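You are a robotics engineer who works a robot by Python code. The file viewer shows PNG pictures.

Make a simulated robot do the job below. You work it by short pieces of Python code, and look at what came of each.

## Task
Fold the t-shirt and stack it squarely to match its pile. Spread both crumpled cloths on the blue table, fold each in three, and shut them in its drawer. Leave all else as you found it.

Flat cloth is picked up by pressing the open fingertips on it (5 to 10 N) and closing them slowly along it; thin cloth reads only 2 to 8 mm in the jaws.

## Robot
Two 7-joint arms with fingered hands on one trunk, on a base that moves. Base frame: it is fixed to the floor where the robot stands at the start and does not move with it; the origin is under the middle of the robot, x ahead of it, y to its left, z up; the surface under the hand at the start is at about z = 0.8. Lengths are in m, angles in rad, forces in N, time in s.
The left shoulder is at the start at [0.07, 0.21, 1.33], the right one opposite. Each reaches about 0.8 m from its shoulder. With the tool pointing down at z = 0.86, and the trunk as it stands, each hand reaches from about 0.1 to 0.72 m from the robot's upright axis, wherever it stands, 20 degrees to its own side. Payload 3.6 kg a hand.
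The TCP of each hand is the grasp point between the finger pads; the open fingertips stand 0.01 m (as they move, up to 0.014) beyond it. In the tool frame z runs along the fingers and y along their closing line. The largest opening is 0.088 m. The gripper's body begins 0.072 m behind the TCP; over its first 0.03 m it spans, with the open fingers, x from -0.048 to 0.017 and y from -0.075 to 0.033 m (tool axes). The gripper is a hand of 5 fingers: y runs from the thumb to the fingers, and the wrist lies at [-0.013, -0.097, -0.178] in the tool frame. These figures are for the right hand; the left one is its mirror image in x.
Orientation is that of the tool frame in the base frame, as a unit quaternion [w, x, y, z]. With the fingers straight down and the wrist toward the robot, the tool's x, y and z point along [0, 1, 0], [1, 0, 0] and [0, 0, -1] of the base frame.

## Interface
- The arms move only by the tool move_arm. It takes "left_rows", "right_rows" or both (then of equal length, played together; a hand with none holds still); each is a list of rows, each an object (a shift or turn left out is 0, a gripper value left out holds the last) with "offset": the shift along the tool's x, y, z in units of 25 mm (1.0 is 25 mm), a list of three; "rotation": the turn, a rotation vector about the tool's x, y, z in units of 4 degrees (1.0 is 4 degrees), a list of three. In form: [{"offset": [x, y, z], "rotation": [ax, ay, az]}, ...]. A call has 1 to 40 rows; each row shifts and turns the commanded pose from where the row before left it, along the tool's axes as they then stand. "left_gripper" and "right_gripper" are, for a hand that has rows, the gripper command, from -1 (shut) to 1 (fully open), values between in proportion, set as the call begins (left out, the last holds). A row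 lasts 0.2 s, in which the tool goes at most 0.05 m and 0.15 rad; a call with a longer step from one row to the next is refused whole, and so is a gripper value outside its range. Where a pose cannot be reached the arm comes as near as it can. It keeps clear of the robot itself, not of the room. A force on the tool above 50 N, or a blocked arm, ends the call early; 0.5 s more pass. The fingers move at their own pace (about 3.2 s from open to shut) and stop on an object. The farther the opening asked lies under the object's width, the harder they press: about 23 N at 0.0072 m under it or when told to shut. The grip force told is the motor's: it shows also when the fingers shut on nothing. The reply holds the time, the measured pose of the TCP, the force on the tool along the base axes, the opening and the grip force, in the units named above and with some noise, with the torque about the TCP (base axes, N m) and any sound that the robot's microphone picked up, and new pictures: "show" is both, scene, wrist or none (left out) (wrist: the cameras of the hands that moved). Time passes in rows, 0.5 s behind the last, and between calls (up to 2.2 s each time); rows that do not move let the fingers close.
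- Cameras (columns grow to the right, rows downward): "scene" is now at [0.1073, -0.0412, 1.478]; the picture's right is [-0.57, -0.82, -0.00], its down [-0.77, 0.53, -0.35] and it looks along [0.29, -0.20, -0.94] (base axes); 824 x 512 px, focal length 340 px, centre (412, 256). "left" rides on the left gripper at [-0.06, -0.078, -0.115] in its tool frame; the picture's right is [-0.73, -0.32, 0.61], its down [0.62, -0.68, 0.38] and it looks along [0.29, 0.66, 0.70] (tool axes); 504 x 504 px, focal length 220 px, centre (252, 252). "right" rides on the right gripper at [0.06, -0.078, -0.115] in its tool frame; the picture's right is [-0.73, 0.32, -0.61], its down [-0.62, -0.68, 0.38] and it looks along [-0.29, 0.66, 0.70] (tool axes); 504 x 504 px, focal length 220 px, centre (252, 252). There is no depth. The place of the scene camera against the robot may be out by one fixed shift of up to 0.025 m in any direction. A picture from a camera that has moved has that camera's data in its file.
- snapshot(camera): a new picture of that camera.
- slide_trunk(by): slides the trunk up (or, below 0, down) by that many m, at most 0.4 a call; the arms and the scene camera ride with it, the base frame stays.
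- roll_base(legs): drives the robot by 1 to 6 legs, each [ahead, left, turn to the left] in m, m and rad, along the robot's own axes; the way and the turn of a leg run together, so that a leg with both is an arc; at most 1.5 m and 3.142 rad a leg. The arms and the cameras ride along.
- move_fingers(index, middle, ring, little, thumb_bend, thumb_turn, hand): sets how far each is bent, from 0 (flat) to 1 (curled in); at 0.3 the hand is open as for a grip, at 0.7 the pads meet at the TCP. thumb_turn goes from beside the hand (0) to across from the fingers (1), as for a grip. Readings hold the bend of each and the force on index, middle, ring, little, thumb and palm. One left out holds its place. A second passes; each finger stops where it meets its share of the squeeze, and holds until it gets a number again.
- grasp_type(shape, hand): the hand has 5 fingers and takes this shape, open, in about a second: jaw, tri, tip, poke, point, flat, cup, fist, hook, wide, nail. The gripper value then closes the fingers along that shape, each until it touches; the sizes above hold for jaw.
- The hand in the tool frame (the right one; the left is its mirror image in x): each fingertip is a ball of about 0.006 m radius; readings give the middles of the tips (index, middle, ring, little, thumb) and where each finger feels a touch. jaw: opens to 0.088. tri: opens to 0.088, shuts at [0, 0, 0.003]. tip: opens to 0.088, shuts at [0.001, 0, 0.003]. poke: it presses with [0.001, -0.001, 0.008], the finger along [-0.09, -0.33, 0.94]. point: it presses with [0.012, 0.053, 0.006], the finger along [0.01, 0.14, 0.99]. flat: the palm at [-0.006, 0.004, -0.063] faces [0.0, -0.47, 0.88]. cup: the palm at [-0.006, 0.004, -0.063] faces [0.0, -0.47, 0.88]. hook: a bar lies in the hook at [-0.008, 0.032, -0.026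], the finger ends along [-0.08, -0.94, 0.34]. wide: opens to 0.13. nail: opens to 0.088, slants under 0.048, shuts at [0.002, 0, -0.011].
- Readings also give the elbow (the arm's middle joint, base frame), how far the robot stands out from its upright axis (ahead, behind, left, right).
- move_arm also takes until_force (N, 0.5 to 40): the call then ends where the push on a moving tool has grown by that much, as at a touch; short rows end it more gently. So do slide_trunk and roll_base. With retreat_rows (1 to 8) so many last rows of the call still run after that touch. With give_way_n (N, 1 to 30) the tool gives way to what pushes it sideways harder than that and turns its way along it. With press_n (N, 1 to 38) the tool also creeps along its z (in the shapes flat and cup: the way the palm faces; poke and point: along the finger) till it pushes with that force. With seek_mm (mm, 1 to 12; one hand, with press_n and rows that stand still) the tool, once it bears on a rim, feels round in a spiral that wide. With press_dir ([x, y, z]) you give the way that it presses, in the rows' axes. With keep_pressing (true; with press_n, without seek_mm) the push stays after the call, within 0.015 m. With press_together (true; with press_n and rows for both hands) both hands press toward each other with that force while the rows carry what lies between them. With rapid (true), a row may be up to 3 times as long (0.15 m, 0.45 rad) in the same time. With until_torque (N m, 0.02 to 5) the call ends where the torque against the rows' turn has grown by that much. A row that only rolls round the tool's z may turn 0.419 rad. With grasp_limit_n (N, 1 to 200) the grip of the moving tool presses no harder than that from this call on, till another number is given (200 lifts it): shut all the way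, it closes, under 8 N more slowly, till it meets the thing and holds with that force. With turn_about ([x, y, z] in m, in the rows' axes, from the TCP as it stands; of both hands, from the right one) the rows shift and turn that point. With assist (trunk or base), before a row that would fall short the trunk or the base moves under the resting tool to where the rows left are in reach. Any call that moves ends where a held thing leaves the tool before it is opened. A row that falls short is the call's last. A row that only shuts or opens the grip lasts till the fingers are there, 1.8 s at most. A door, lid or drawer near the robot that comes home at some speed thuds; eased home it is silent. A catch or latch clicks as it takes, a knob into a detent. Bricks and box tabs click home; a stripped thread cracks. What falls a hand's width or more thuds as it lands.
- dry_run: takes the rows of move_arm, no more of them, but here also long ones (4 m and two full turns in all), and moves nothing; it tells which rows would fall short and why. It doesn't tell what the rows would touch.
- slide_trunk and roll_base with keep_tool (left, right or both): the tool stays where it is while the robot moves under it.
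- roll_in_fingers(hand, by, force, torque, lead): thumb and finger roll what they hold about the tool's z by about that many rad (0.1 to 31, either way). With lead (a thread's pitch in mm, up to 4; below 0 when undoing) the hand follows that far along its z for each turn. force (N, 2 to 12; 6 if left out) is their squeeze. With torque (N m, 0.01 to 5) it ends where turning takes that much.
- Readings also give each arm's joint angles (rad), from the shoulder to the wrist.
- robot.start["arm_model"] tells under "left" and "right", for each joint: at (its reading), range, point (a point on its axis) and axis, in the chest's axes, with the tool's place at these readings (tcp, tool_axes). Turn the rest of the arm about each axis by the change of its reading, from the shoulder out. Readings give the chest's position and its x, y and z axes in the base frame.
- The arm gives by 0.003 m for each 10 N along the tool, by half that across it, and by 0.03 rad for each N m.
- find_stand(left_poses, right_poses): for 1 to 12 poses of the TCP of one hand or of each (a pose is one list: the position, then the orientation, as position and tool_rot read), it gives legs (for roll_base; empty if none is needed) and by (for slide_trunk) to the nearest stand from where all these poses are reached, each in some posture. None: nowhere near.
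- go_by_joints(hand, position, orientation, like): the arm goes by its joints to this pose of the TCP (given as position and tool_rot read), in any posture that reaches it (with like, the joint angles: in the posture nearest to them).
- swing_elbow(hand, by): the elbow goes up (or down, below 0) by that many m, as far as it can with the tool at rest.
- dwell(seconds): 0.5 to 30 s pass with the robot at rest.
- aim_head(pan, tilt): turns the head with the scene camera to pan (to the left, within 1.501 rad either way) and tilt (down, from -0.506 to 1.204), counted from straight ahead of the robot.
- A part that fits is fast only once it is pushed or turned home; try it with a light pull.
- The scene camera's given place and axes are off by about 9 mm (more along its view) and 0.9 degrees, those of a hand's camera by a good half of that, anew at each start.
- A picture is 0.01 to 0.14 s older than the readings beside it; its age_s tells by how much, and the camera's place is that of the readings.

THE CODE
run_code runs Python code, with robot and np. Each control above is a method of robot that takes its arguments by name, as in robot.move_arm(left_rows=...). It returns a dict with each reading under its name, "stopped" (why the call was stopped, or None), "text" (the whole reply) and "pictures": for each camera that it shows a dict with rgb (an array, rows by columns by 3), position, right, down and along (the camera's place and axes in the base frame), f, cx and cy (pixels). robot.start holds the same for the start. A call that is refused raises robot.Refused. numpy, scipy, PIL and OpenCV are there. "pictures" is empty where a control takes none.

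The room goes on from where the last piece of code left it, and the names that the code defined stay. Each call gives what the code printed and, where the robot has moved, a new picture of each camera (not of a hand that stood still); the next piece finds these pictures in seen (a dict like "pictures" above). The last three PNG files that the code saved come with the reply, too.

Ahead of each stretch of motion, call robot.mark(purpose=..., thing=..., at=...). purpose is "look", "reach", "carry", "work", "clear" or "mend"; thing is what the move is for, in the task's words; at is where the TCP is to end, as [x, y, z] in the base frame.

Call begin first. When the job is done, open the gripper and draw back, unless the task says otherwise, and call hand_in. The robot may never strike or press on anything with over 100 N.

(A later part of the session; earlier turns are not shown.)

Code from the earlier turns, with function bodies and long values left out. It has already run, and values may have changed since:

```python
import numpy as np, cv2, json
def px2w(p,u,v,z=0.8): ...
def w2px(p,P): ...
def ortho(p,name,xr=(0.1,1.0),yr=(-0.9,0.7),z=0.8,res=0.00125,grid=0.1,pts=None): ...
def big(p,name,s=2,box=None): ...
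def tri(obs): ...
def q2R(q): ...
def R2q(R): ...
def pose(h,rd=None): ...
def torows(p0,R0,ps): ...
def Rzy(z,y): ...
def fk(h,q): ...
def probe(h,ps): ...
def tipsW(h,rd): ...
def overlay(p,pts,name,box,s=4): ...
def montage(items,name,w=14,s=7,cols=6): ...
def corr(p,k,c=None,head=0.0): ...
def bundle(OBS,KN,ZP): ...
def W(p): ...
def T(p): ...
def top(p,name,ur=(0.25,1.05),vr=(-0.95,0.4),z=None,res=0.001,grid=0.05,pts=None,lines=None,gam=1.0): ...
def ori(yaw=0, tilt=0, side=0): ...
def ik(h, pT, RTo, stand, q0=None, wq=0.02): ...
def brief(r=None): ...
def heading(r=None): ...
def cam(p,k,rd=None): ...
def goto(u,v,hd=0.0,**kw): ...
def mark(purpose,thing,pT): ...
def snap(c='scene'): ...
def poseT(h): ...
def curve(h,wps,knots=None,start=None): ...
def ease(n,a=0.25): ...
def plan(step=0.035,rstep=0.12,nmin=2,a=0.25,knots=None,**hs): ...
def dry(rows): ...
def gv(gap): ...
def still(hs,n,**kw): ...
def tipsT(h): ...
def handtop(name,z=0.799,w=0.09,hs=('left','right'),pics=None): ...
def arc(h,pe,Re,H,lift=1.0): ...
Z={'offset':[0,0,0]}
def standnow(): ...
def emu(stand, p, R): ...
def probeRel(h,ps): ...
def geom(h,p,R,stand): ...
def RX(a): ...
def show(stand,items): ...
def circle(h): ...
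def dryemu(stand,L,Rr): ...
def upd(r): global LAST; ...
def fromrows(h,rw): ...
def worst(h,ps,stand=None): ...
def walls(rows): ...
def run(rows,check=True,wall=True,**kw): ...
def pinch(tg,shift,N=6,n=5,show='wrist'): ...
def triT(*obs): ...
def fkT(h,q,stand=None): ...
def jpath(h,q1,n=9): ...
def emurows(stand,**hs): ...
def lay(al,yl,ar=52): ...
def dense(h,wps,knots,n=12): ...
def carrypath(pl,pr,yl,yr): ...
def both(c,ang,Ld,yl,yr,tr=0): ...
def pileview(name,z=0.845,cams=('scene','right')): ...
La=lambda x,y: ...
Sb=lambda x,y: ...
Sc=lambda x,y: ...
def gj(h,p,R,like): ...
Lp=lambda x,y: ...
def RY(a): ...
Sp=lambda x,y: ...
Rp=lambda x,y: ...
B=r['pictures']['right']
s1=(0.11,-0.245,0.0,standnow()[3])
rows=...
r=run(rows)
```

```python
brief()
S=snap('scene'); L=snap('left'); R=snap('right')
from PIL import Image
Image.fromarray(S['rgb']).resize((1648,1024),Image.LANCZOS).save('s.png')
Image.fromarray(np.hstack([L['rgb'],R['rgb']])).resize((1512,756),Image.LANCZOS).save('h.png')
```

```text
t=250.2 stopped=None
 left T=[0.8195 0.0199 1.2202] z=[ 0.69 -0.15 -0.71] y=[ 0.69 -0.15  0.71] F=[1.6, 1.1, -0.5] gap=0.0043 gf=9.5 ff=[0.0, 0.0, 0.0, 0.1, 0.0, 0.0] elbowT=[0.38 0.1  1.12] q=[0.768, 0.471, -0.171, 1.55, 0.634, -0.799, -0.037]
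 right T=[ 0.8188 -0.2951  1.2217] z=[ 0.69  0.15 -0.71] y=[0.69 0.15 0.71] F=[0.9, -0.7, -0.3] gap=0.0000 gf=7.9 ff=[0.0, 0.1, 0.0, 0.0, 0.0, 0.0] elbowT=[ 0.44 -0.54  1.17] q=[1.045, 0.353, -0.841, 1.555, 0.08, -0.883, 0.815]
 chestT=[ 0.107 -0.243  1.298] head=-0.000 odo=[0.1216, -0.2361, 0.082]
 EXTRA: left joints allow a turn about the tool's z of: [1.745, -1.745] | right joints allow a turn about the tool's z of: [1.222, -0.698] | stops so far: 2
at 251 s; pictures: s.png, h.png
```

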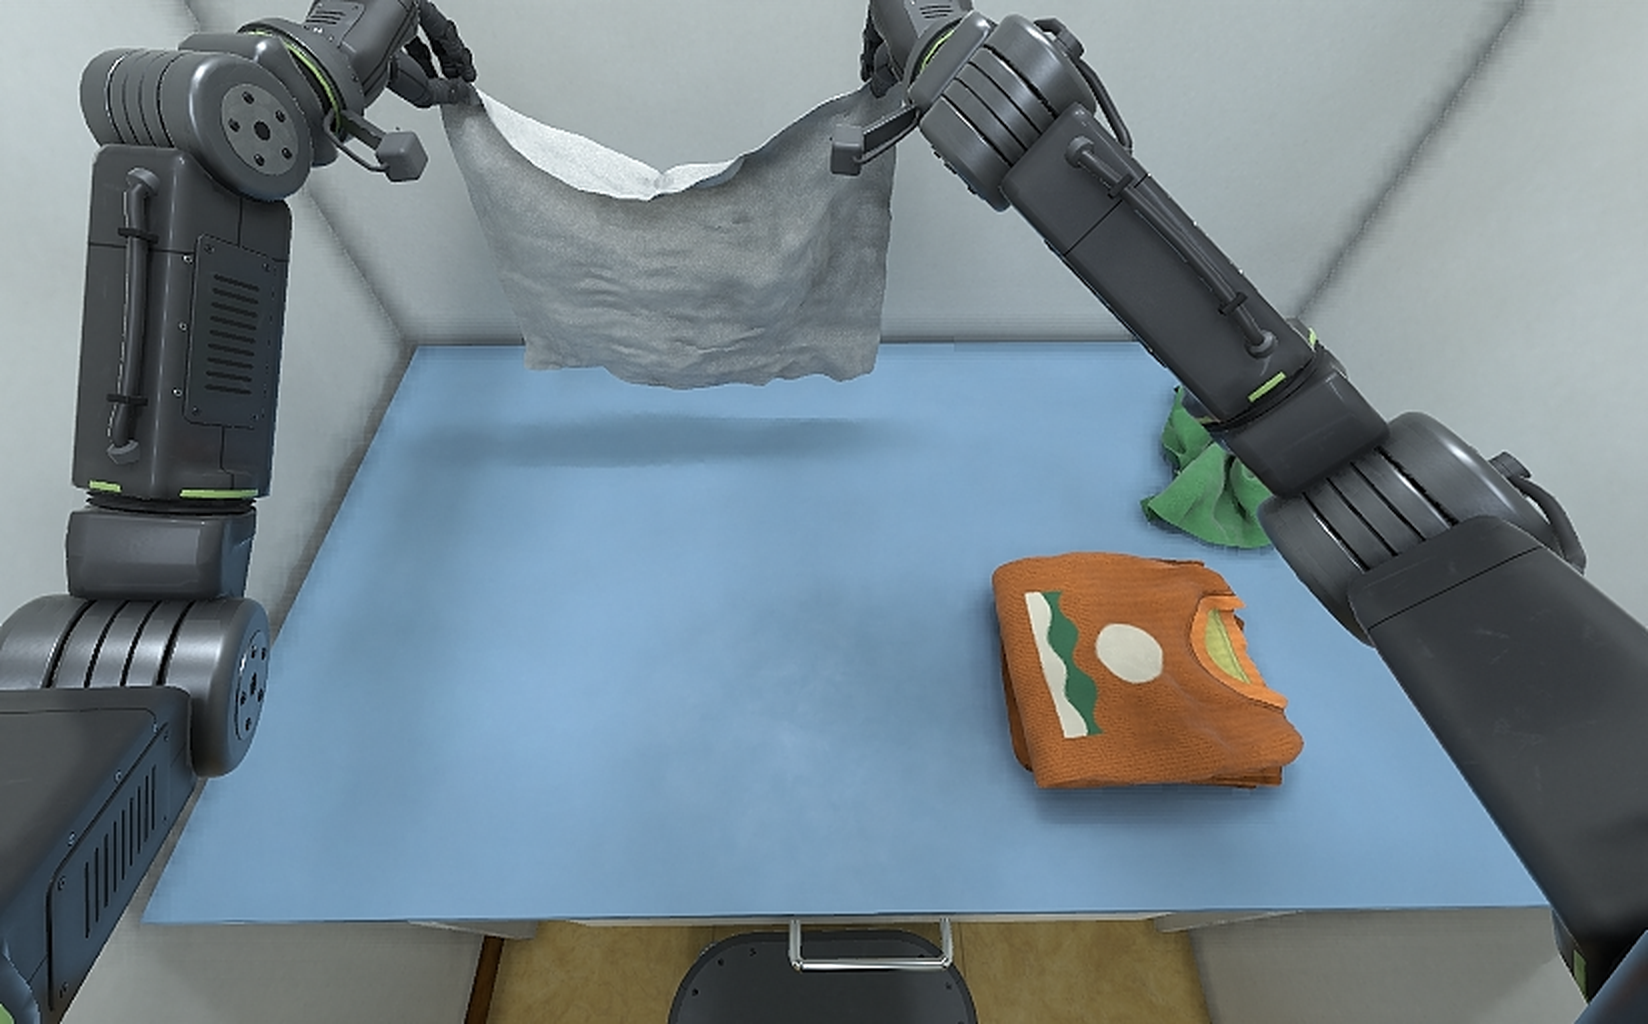

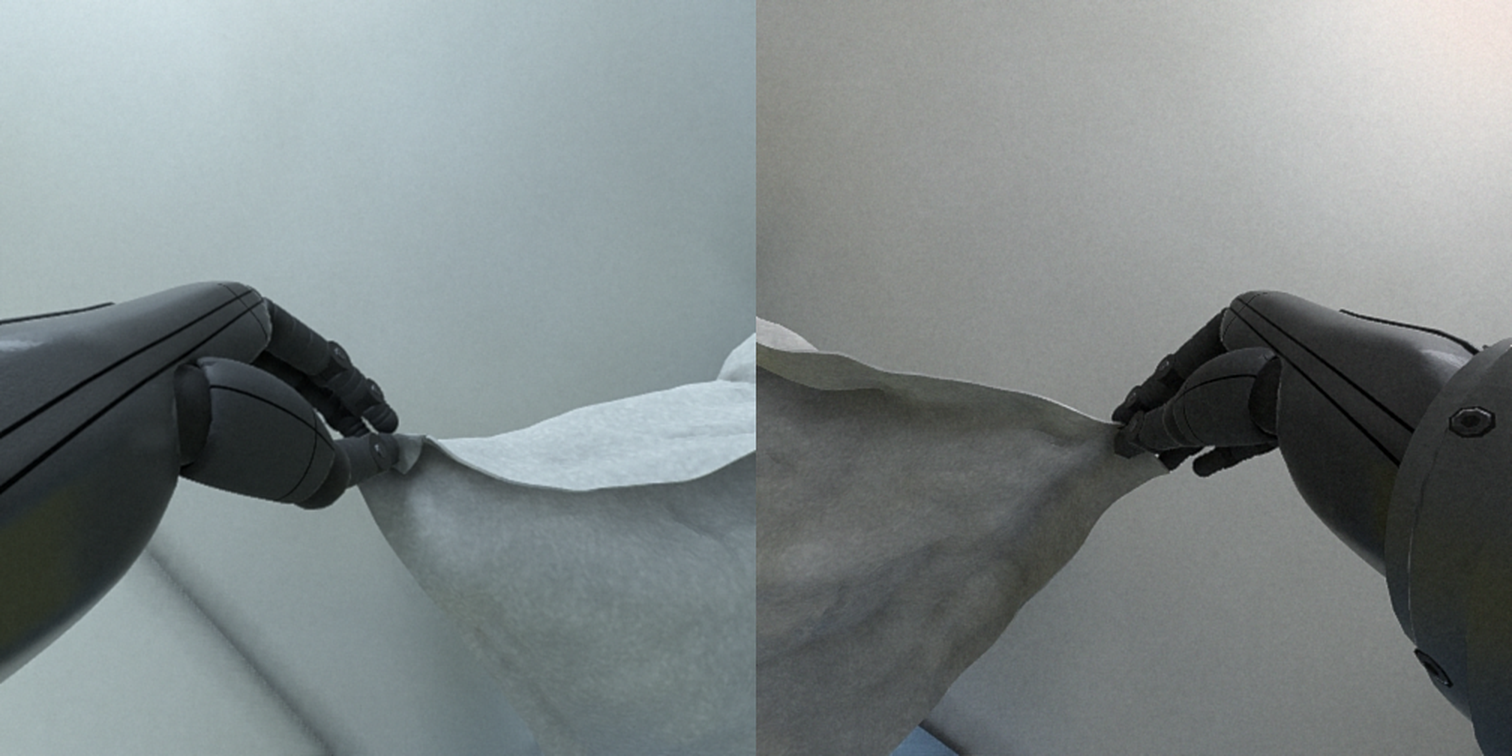

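```python
def ray(p,u,v):
    d=p['along']+ (u-p['cx'])/p['f']*np.array(p['right'])+(v-p['cy'])/p['f']*np.array(p['down'])
    return np.array(p['position']),d
print({k:(v if k!='rgb' else None) for k,v in S.items()})
print(px2w(S,412,256))
def onU(p,u,v,U):
    a=px2w(p,u,v,0.8); b=px2w(p,u,v,1.0)
    a=np.array(a); b=np.array(b)
    t=(U-a[0])/(b[0]-a[0]); return a+t*(b-a)
for U in (0.80,0.82,0.84):
    print(U)
    for nm,(x,y) in dict(BL=(264,184),BR=(436,188),BM=(335,193),TL=(235,44),TR=(440,43),sagfar=(330,87),sagnear=(325,99),TLo=(221,52),TRo=(448,60)).items():
        print(' ',nm,np.round(onU(S,x,y,U),3))
```

```text
{'position': array([ 0.27881083, -0.22566355,  1.45525458]), 'right': array([ 6.34834205e-02, -9.98010984e-01, -7.16246152e-04]), 'down': array([-0.81868603, -0.05170536, -0.57186181]), 'along': array([ 0.57065371,  0.03698676, -0.82037138]), 'f': 339.7, 'cx': 412.0, 'cy': 256.0, 'age_s': 0.128, 'rgb': None}
[ 0.73460861 -0.19612114  0.8       ]
0.8
  BL [0.8   0.125 0.947]
  BR [ 0.8   -0.242  0.957]
  BM [ 0.8   -0.025  0.93 ]
  TL [0.8   0.067 1.225]
  TR [ 0.8   -0.232  1.234]
  sagfar [ 0.8   -0.061  1.165]
  sagnear [ 0.8   -0.049  1.145]
  TLo [0.8   0.094 1.213]
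  TRo [ 0.8   -0.245  1.212]
0.82
  BL [0.82  0.139 0.927]
  BR [ 0.82  -0.243  0.938]
  BM [ 0.82  -0.017  0.909]
  TL [0.82  0.078 1.216]
  TR [ 0.82  -0.232  1.226]
  sagfar [ 0.82  -0.055  1.154]
  sagnear [ 0.82  -0.042  1.133]
  TLo [0.82  0.106 1.204]
  TRo [ 0.82  -0.246  1.202]
0.84
  BL [0.84  0.152 0.908]
  BR [ 0.84  -0.243  0.919]
  BM [ 0.84  -0.009  0.889]
  TL [0.84  0.09  1.207]
  TR [ 0.84  -0.232  1.217]
  sagfar [ 0.84  -0.049  1.143]
  sagnear [ 0.84  -0.035  1.121]
  TLo [0.84  0.118 1.195]
  TRo [ 0.84  -0.246  1.193]
at 251 s; pictures: none, as the robot has not moved
```

```python
def pT(p,u,v,z=0.8): return T(px2w(p,u,v,z))
def onU(p,u,v,U):
    a=pT(p,u,v,0.8); b=pT(p,u,v,1.0)
    t=(U-a[0])/(b[0]-a[0]); return a+t*(b-a)
for U in (0.81,0.83):
    print(U)
    for nm,(x,y) in dict(BL=(264,184),BR=(436,188),BM=(335,193),TL=(235,44),TR=(440,43),sagfar=(330,87),sagnear=(325,99),TLo=(221,52),TRo=(448,60)).items():
        print(' ',nm,np.round(onU(S,x,y,U),3))
print(tipsT('left'),tipsT('right'))
big(S,'s.png',5,(190,10,480,210))
```

```text
0.81
  BL [0.81  0.061 0.945]
  BR [ 0.81  -0.31   0.926]
  BM [ 0.81  -0.086  0.915]
  TL [0.81  0.005 1.222]
  TR [ 0.81  -0.3    1.221]
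  sagfar [ 0.81  -0.123  1.156]
  sagnear [ 0.81  -0.11   1.135]
  TLo [0.81  0.03  1.211]
  TRo [ 0.81  -0.314  1.196]
0.83
  BL [0.83  0.072 0.926]
  BR [ 0.83  -0.313  0.907]
  BM [ 0.83  -0.08   0.896]
  TL [0.83  0.014 1.214]
  TR [ 0.83  -0.301  1.212]
  sagfar [ 0.83  -0.118  1.145]
  sagnear [ 0.83  -0.105  1.123]
  TLo [0.83  0.041 1.202]
  TRo [ 0.83  -0.316  1.187]
[[0.82533674 0.01383978 1.22336989]
 [0.82882044 0.02761331 1.224036  ]
 [0.82589802 0.04288034 1.22166383]
 [0.82340774 0.05577867 1.23067113]
 [0.81665639 0.01920911 1.21659185]] [[ 0.82298295 -0.28867102  1.22219721]
 [ 0.82478735 -0.30402714  1.21907092]
 [ 0.82332435 -0.31895631  1.22118025]
 [ 0.81903832 -0.33111677  1.22958758]
 [ 0.81772333 -0.29764732  1.21434467]]
at 251 s; pictures: s.png
```

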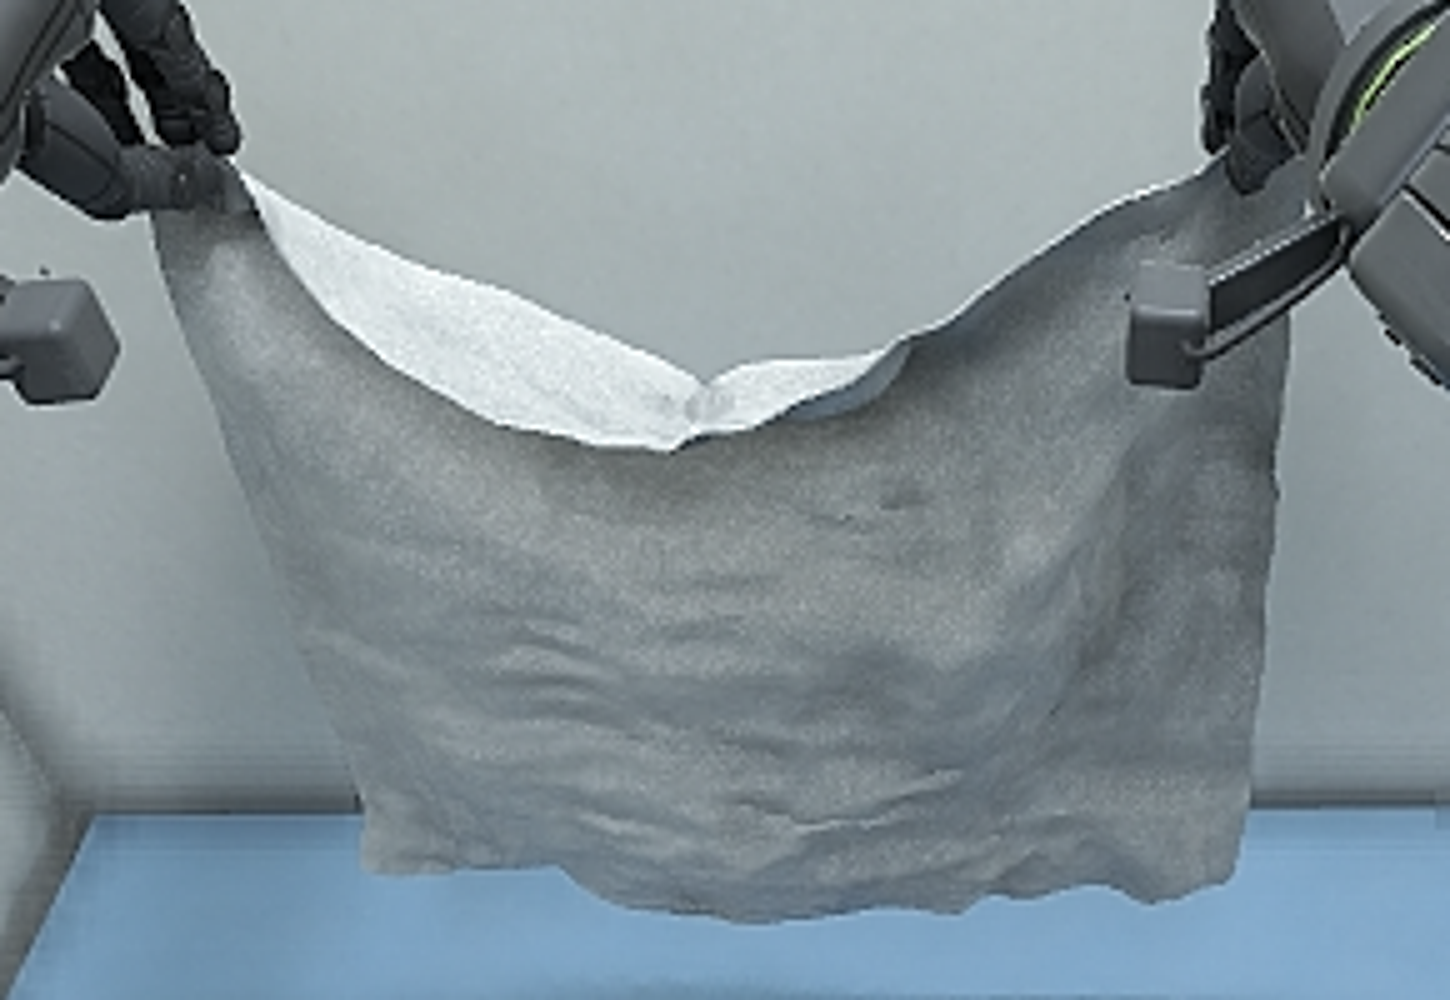

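```python
mark('carry','grey cloth',[0.335,-0.135,0.82])
goto(-0.03,-0.243,0.0); brief()
rows=plan(step=0.03,left=[([0.72,0.043,1.125],ori(-12,45))],right=[([0.72,-0.315,1.125],ori(12,45))])
r=run(rows,show='scene')
S=snap('scene'); big(S,'s.png',3,(150,0,600,330))
```

```text
t=253.7 stopped=None
 left T=[0.689  0.0223 1.2205] z=[ 0.69 -0.15 -0.71] y=[ 0.69 -0.15  0.71] F=[1.2, 1.0, -1.1] gap=0.0043 gf=10.1 ff=[0.1, 0.0, 0.0, 0.0, 0.0, 0.1] elbowT=[0.25 0.1  1.12] q=[0.77, 0.469, -0.173, 1.55, 0.634, -0.799, -0.037]
 right T=[ 0.6877 -0.2915  1.2216] z=[ 0.69  0.15 -0.71] y=[0.69 0.15 0.71] F=[0.4, 0.2, 0.1] gap=0.0000 gf=7.3 ff=[0.0, 0.0, 0.0, 0.1, 0.0, 0.1] elbowT=[ 0.31 -0.54  1.17] q=[1.045, 0.353, -0.841, 1.557, 0.079, -0.885, 0.815]
 chestT=[-0.024 -0.241  1.298] head=-0.000 odo=[-0.0092, -0.2463, 0.083]
 EXTRA: stops so far: 2
dry n=5: every row is in reach
   left {'elbow': (-0.15, 0.21), 'v': (np.float64(-0.03), np.float64(0.156)), 'umax': np.float64(0.771), 'bodyz': np.float64(1.122)}
   right {'elbow': (-0.58, -0.22), 'v': (np.float64(-0.428), np.float64(-0.239)), 'umax': np.float64(0.771), 'bodyz': np.float64(1.122)}
t=255.8 stopped=None
 left T=[0.72   0.0437 1.125 ] z=[ 0.69 -0.14 -0.71] y=[ 0.69 -0.15  0.71] F=[1.5, 0.9, -0.6] gap=0.0043 gf=10.0 ff=[0.1, 0.1, 0.0, 0.0, 0.0, 0.0] elbowT=[0.25 0.1  1.11] q=[0.724, 0.469, -0.243, 1.271, 0.82, -0.497, -0.262]
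 right T=[ 0.7193 -0.3149  1.1251] z=[ 0.69  0.15 -0.71] y=[0.69 0.15 0.71] F=[1.0, 0.1, 0.3] gap=0.0000 gf=7.8 ff=[0.1, 0.2, 0.1, 0.1, 0.0, 0.1] elbowT=[ 0.29 -0.53  1.13] q=[0.911, 0.321, -0.817, 1.33, -0.072, -0.593, 0.864]
 chestT=[-0.024 -0.241  1.298] head=0.000 odo=[-0.0092, -0.2463, 0.083]
 EXTRA: left joints allow a turn about the tool's z of: [1.222, -2.618] | right joints allow a turn about the tool's z of: [2.094, -1.745] | stops so far: 2
at 257 s; pictures: scene, right, left, s.png
```

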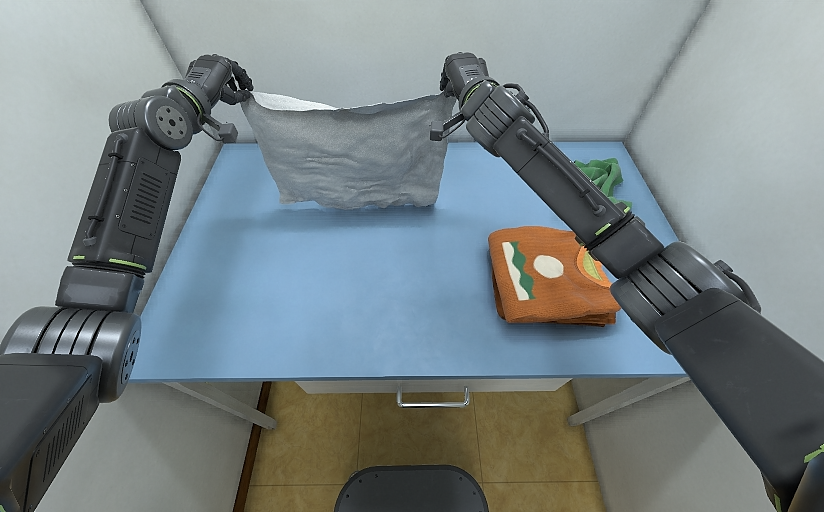

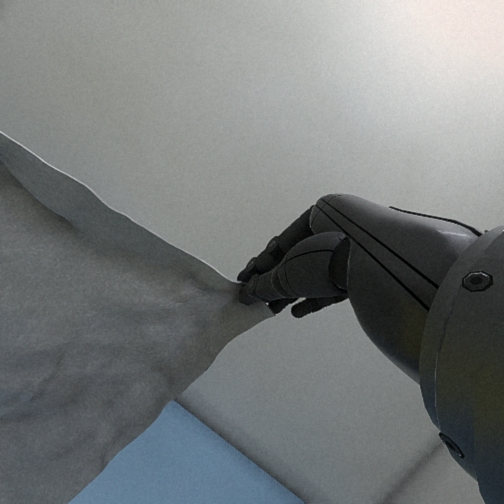

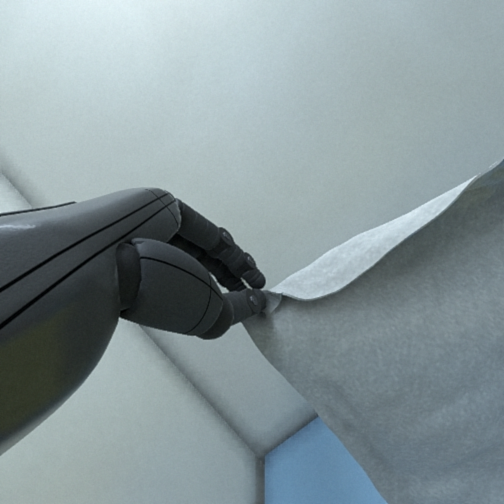

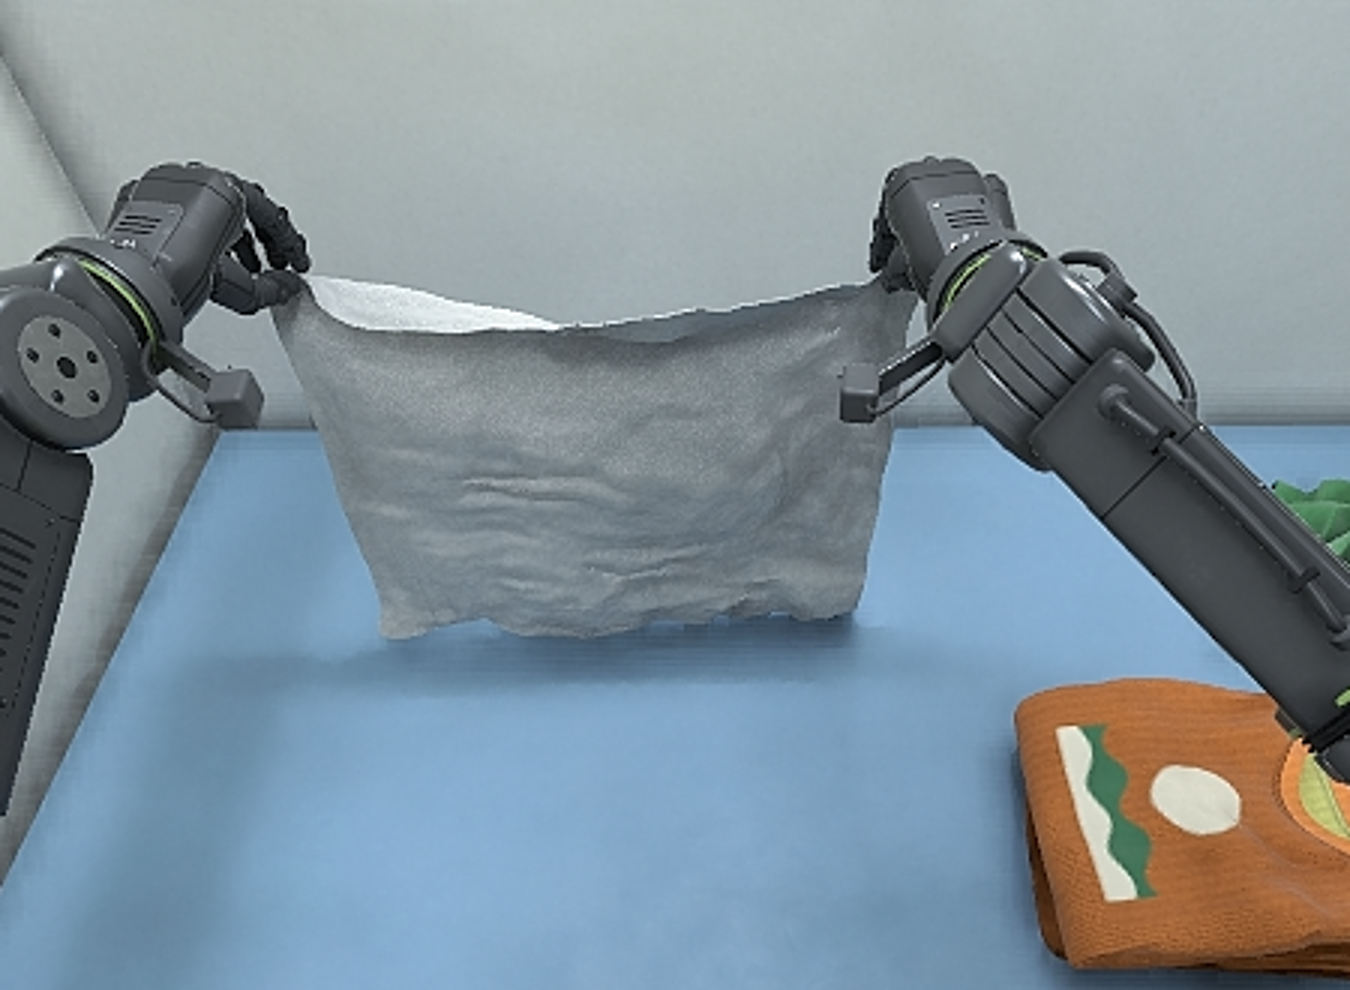

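```python
rows=plan(step=0.025,left=[([0.66,0.049,1.05],None),([0.52,0.050,0.925],None)],right=[([0.66,-0.320,1.05],None),([0.52,-0.320,0.925],None)])
r=run(rows,show='scene')
S=snap('scene'); big(S,'s.png',3,(150,100,600,400))
```

```text
dry n=15: every row is in reach
   left {'elbow': (-0.15, 0.23), 'v': (np.float64(-0.012), np.float64(0.163)), 'umax': np.float64(0.768), 'bodyz': np.float64(0.922)}
   right {'elbow': (-0.61, -0.21), 'v': (np.float64(-0.433), np.float64(-0.26)), 'umax': np.float64(0.767), 'bodyz': np.float64(0.922)}
t=261.4 stopped=None
 left T=[0.5197 0.05   0.9249] z=[ 0.69 -0.15 -0.71] y=[ 0.69 -0.15  0.71] F=[1.4, 1.0, -0.9] gap=0.0043 gf=9.9 ff=[0.0, 0.0, 0.0, 0.0, 0.0, 0.1] elbowT=[0.05 0.14 1.04] q=[-0.087, 0.625, -0.192, 1.653, 0.857, -0.009, -0.264]
 right T=[ 0.5205 -0.3205  0.925 ] z=[ 0.69  0.15 -0.71] y=[0.69 0.15 0.71] F=[1.2, 0.4, 0.3] gap=0.0000 gf=8.2 ff=[0.0, 0.1, 0.0, 0.0, 0.0, 0.1] elbowT=[ 0.09 -0.53  1.  ] q=[0.073, 0.323, -0.595, 1.714, -0.881, -0.429, 1.215]
 chestT=[-0.027 -0.241  1.298] head=-0.000 odo=[-0.0092, -0.2463, 0.083]
 EXTRA: left joints allow a turn about the tool's z of: [4.712, -0.524] | right joints allow a turn about the tool's z of: [0.698, -2.269] | stops so far: 2
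at 261 s; pictures: scene, right, left, s.png
```

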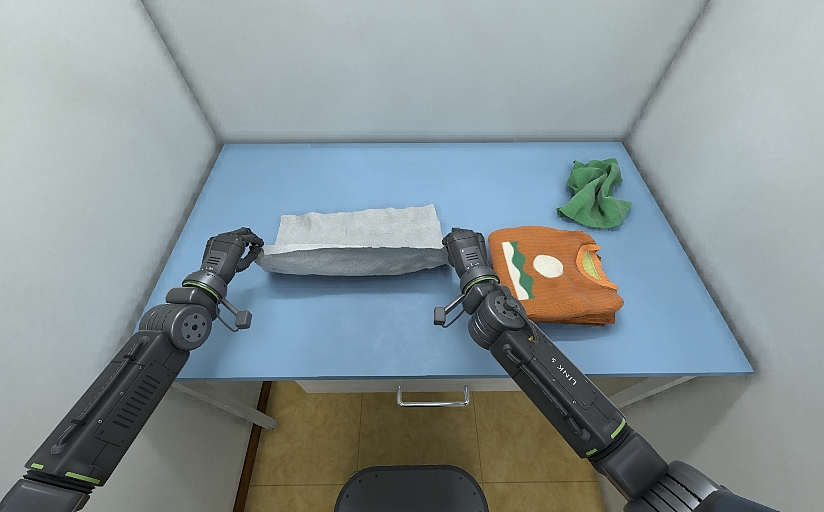

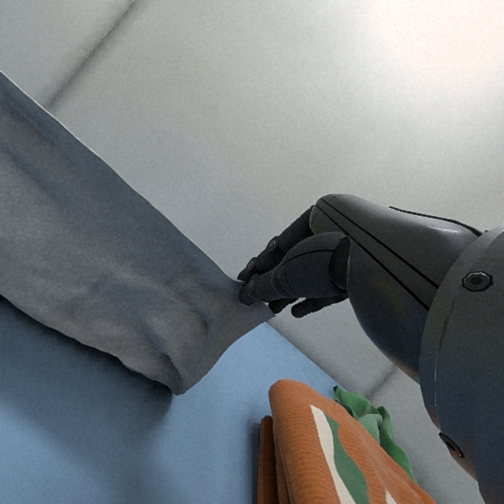

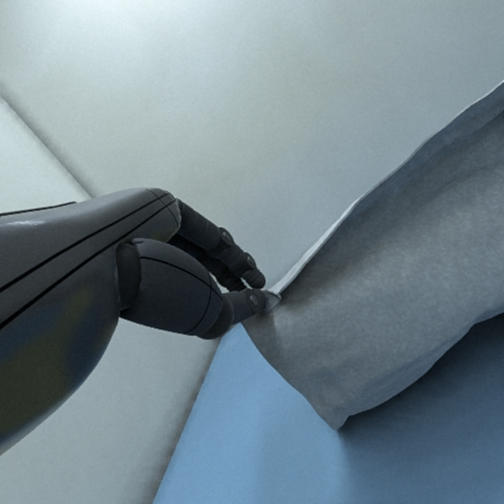

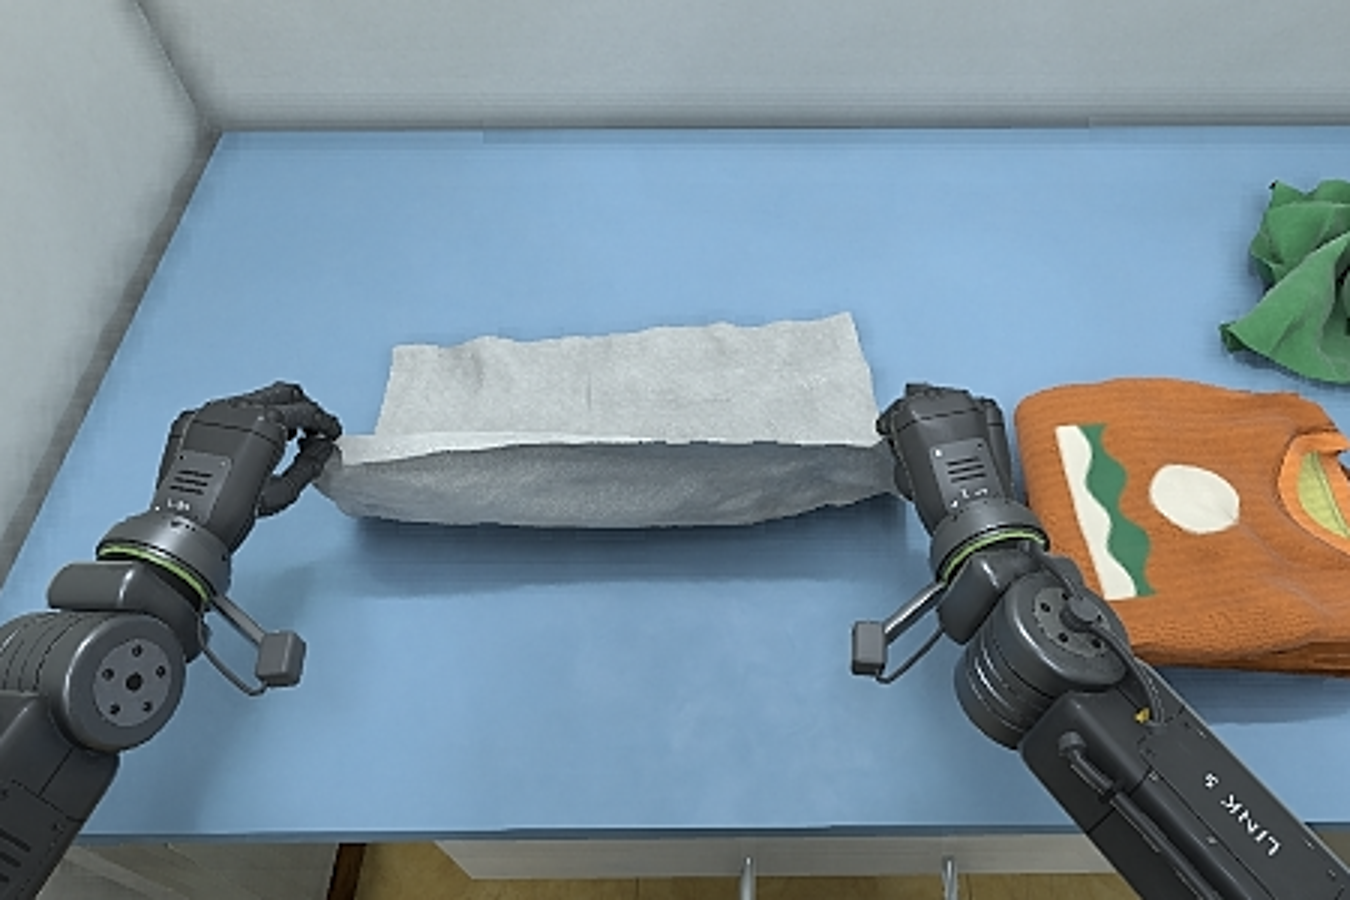

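```python
SG0=S
print(pT(S,281,215),pT(S,433,204))
rows=plan(step=0.025,left=[([0.42,0.051,0.855],None),([0.338,0.051,0.820],ori(-12,42))],right=[([0.42,-0.321,0.855],None),([0.338,-0.321,0.820],ori(12,42))])
r=run(rows,show='scene')
S=snap('scene'); top(S,'t.png',ur=(0.25,1.02),vr=(-0.92,0.33))
```

```text
[0.71949939 0.08188837 0.8       ] [ 0.75073094 -0.3113767   0.8       ]
dry n=11: every row is in reach
   left {'elbow': (-0.15, 0.23), 'v': (np.float64(-0.005), np.float64(0.164)), 'umax': np.float64(0.566), 'bodyz': np.float64(0.827)}
   right {'elbow': (-0.62, -0.21), 'v': (np.float64(-0.434), np.float64(-0.265)), 'umax': np.float64(0.566), 'bodyz': np.float64(0.827)}
t=264.9 stopped=None
 left T=[0.3379 0.0514 0.82  ] z=[ 0.66 -0.14 -0.74] y=[ 0.73 -0.16  0.67] F=[1.7, 0.4, -1.1] gap=0.0029 gf=9.2 ff=[0.1, 0.1, 0.0, 0.0, 0.1, 0.1] elbowT=[-0.06  0.17  1.08] q=[-0.543, 0.723, -0.295, 1.665, 0.834, 0.466, -0.267]
 right T=[ 0.3384 -0.3216  0.82  ] z=[ 0.65  0.14 -0.74] y=[0.73 0.16 0.67] F=[0.9, 0.1, 0.9] gap=0.0000 gf=7.9 ff=[0.0, 0.1, 0.0, 0.0, 0.0, 0.0] elbowT=[-0.05 -0.55  1.02] q=[-0.38, 0.365, -0.641, 1.73, -1.796, -0.503, 1.977]
 chestT=[-0.028 -0.24   1.298] head=0.000 odo=[-0.0092, -0.2463, 0.083]
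 EXTRA: left joints allow a turn about the tool's z of: [4.189, -0.873] | right joints allow a turn about the tool's z of: [1.047, -4.189] | stops so far: 2
at 265 s; pictures: scene, right, left, t.png
```

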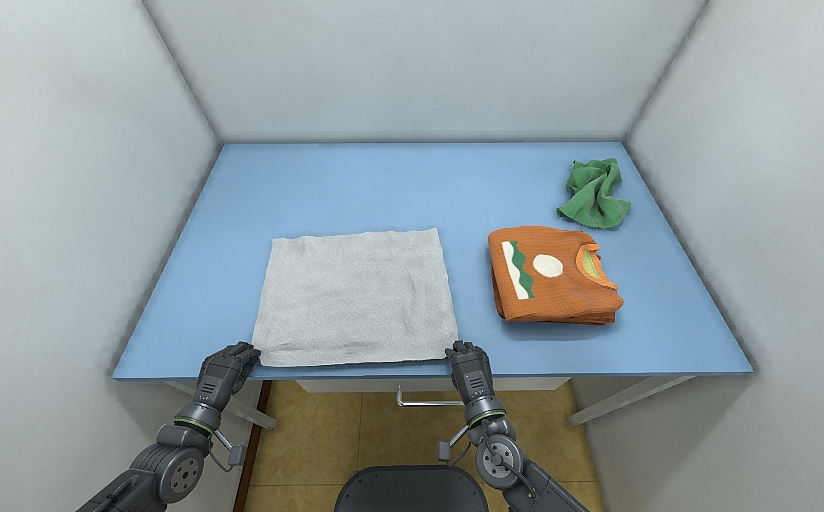

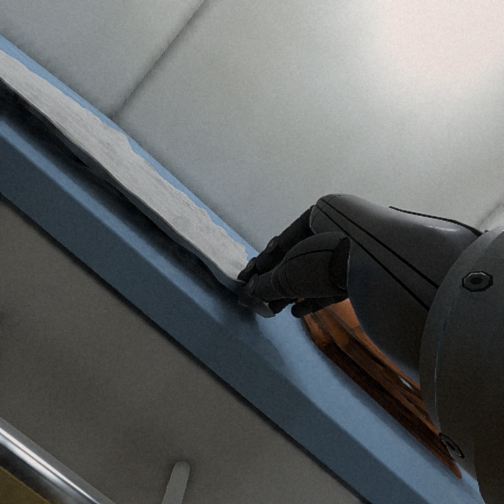

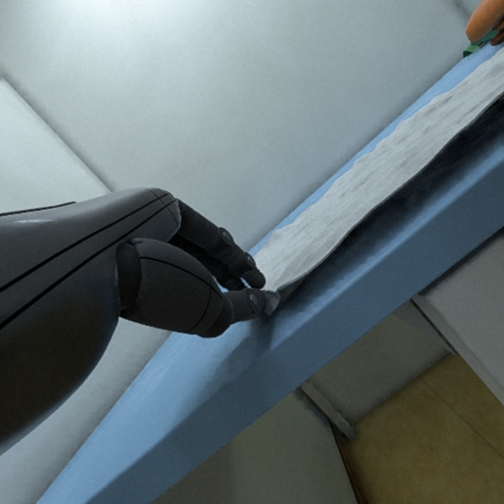

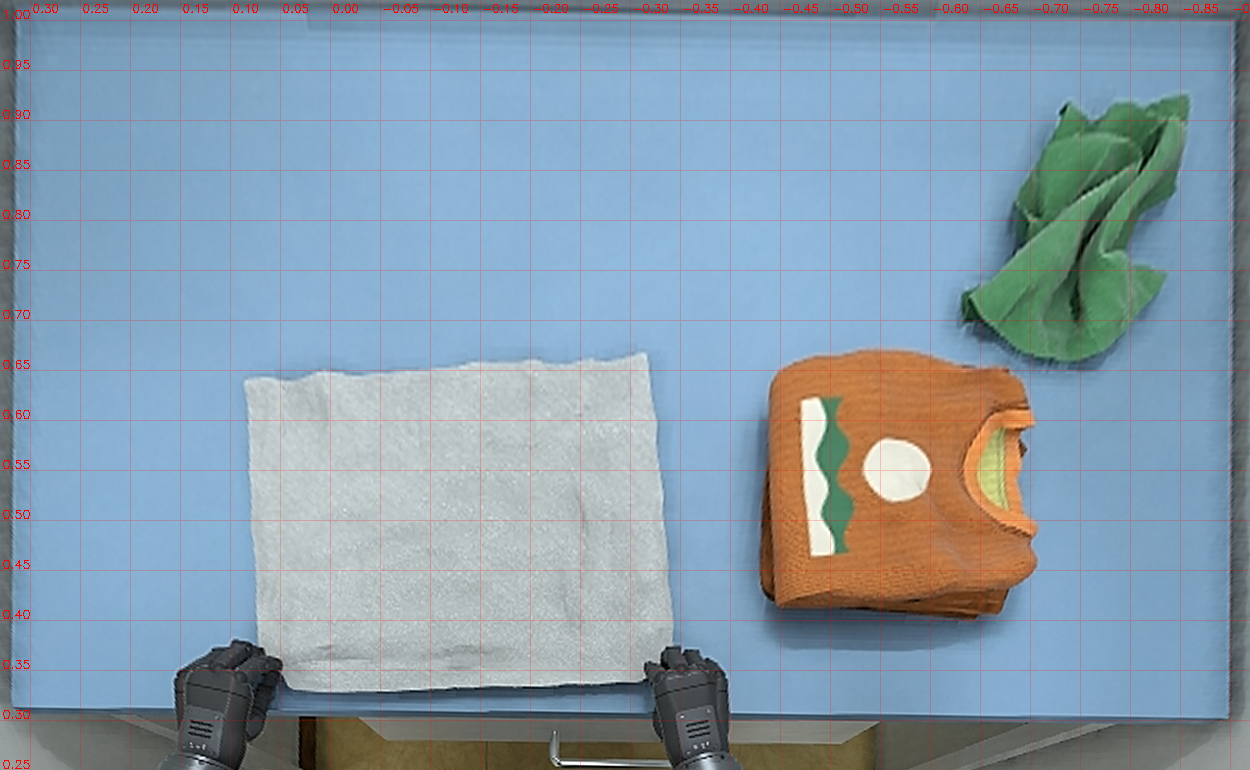

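```python
mark('clear','grey cloth',[0.29,-0.135,0.90])
still(['left','right'],3,left_gripper=gv(0.024),right_gripper=gv(0.024))
rows=plan(step=0.025,knots=[0.4,1.0],left=[([0.300,0.056,0.826],None),([0.275,0.056,0.90],ori(-25,25))],right=[([0.300,-0.326,0.826],None),([0.275,-0.326,0.90],ori(25,25))])
r=run(rows,show='scene')
S=snap('scene'); top(S,'t.png',ur=(0.25,0.75),vr=(-0.47,0.2),res=0.0005)
```

```text
t=266.3 stopped=None
 left T=[0.3377 0.0514 0.8207] z=[ 0.66 -0.14 -0.74] y=[ 0.73 -0.16  0.67] F=[1.3, 0.5, 1.5] gap=0.0239 gf=0.0 ff=[0.1, 0.0, 0.1, 0.1, 2.3, 0.1] elbowT=[-0.06  0.17  1.08] q=[-0.543, 0.723, -0.293, 1.667, 0.834, 0.464, -0.269]
 right T=[ 0.3382 -0.322   0.8204] z=[ 0.65  0.14 -0.74] y=[0.73 0.16 0.67] F=[1.5, -0.6, 2.9] gap=0.0265 gf=0.1 ff=[0.1, 0.1, 0.0, 0.1, 2.1, 0.0] elbowT=[-0.05 -0.55  1.02] q=[-0.38, 0.365, -0.641, 1.73, -1.794, -0.501, 1.976]
 chestT=[-0.029 -0.241  1.298] head=-0.000 odo=[-0.0092, -0.2463, 0.083]
 EXTRA: left joints allow a turn about the tool's z of: [4.189, -0.873] | right joints allow a turn about the tool's z of: [1.047, -4.189] | stops so far: 2
dry n=8: every row is in reach
   left {'elbow': (-0.16, 0.28), 'v': (np.float64(-0.003), np.float64(0.197)), 'umax': np.float64(0.385), 'bodyz': np.float64(0.828)}
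   right {'elbow': (-0.68, -0.17), 'v': (np.float64(-0.467), np.float64(-0.268)), 'umax': np.float64(0.385), 'bodyz': np.float64(0.828)}
Traceback (most recent call last):
  File "code96", line 4, in <module>
    r=run(rows,show='scene')
  File "code29", line 26, in run
    if not walls(rows) and wall: raise RuntimeError('may touch a wall')
                                 ^^^^^^^^^^^^^^^^^^^^^^^^^^^^^^^^^^^^^^
RuntimeError: may touch a wall
at 266 s; pictures: scene, right, left
```

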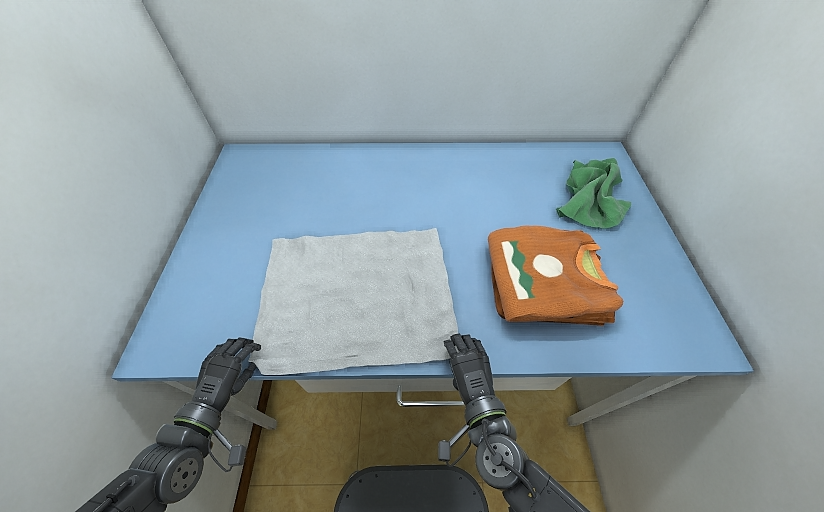

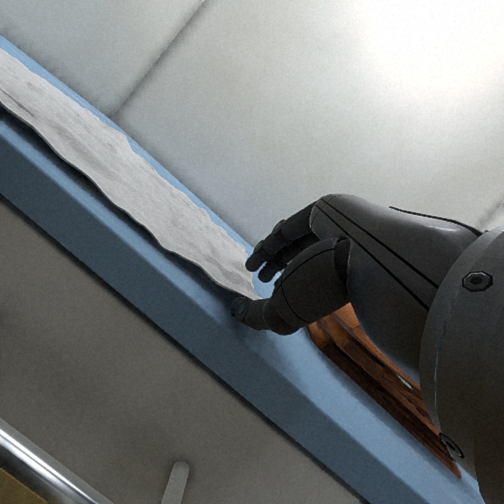

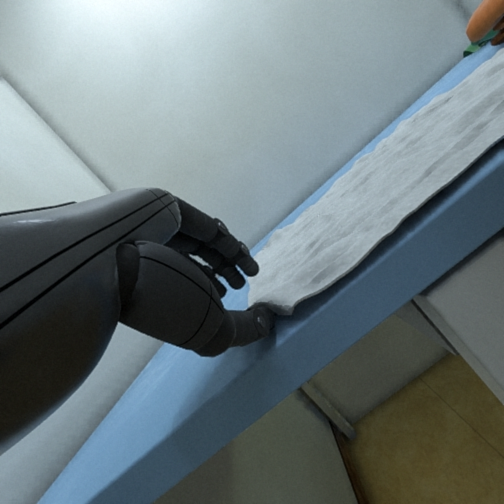

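```python
rows=plan(step=0.025,knots=[0.45,1.0],left=[([0.303,0.064,0.824],None),([0.285,0.055,0.875],ori(-12,35))],right=[([0.303,-0.326,0.826],None),([0.285,-0.326,0.875],ori(12,35))])
r=run(rows,show='scene')
S=snap('scene'); top(S,'t.png',ur=(0.25,0.75),vr=(-0.47,0.2),res=0.0005)
```

```text
dry n=7: every row is in reach
   left {'elbow': (-0.18, 0.26), 'v': (np.float64(-0.002), np.float64(0.176)), 'umax': np.float64(0.385), 'bodyz': np.float64(0.828)}
   right {'elbow': (-0.65, -0.17), 'v': (np.float64(-0.439), np.float64(-0.268)), 'umax': np.float64(0.385), 'bodyz': np.float64(0.828)}
t=268.3 stopped=None
 left T=[0.2853 0.055  0.8737] z=[ 0.56 -0.12 -0.82] y=[ 0.8  -0.17  0.57] F=[1.1, 0.9, -1.0] gap=0.0245 gf=0.1 ff=[0.0, 0.1, 0.1, 0.0, 0.1, 0.0] elbowT=[-0.12  0.17  1.13] q=[-0.894, 0.696, 0.014, 2.021, 0.967, 0.218, -0.429]
 right T=[ 0.2849 -0.3255  0.8747] z=[ 0.56  0.12 -0.82] y=[0.8  0.17 0.57] F=[0.9, -0.1, 0.2] gap=0.0256 gf=0.1 ff=[0.1, 0.0, 0.0, 0.0, 0.0, 0.0] elbowT=[-0.12 -0.54  1.05] q=[-0.653, 0.335, -0.513, 2.098, -1.293, -0.415, 1.323]
 chestT=[-0.029 -0.241  1.298] head=-0.000 odo=[-0.0092, -0.2463, 0.083]
 EXTRA: left joints allow a turn about the tool's z of: [3.491, -0.524] | right joints allow a turn about the tool's z of: [0.698, -4.189] | stops so far: 2
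at 268 s; pictures: scene, right, left, t.png
```

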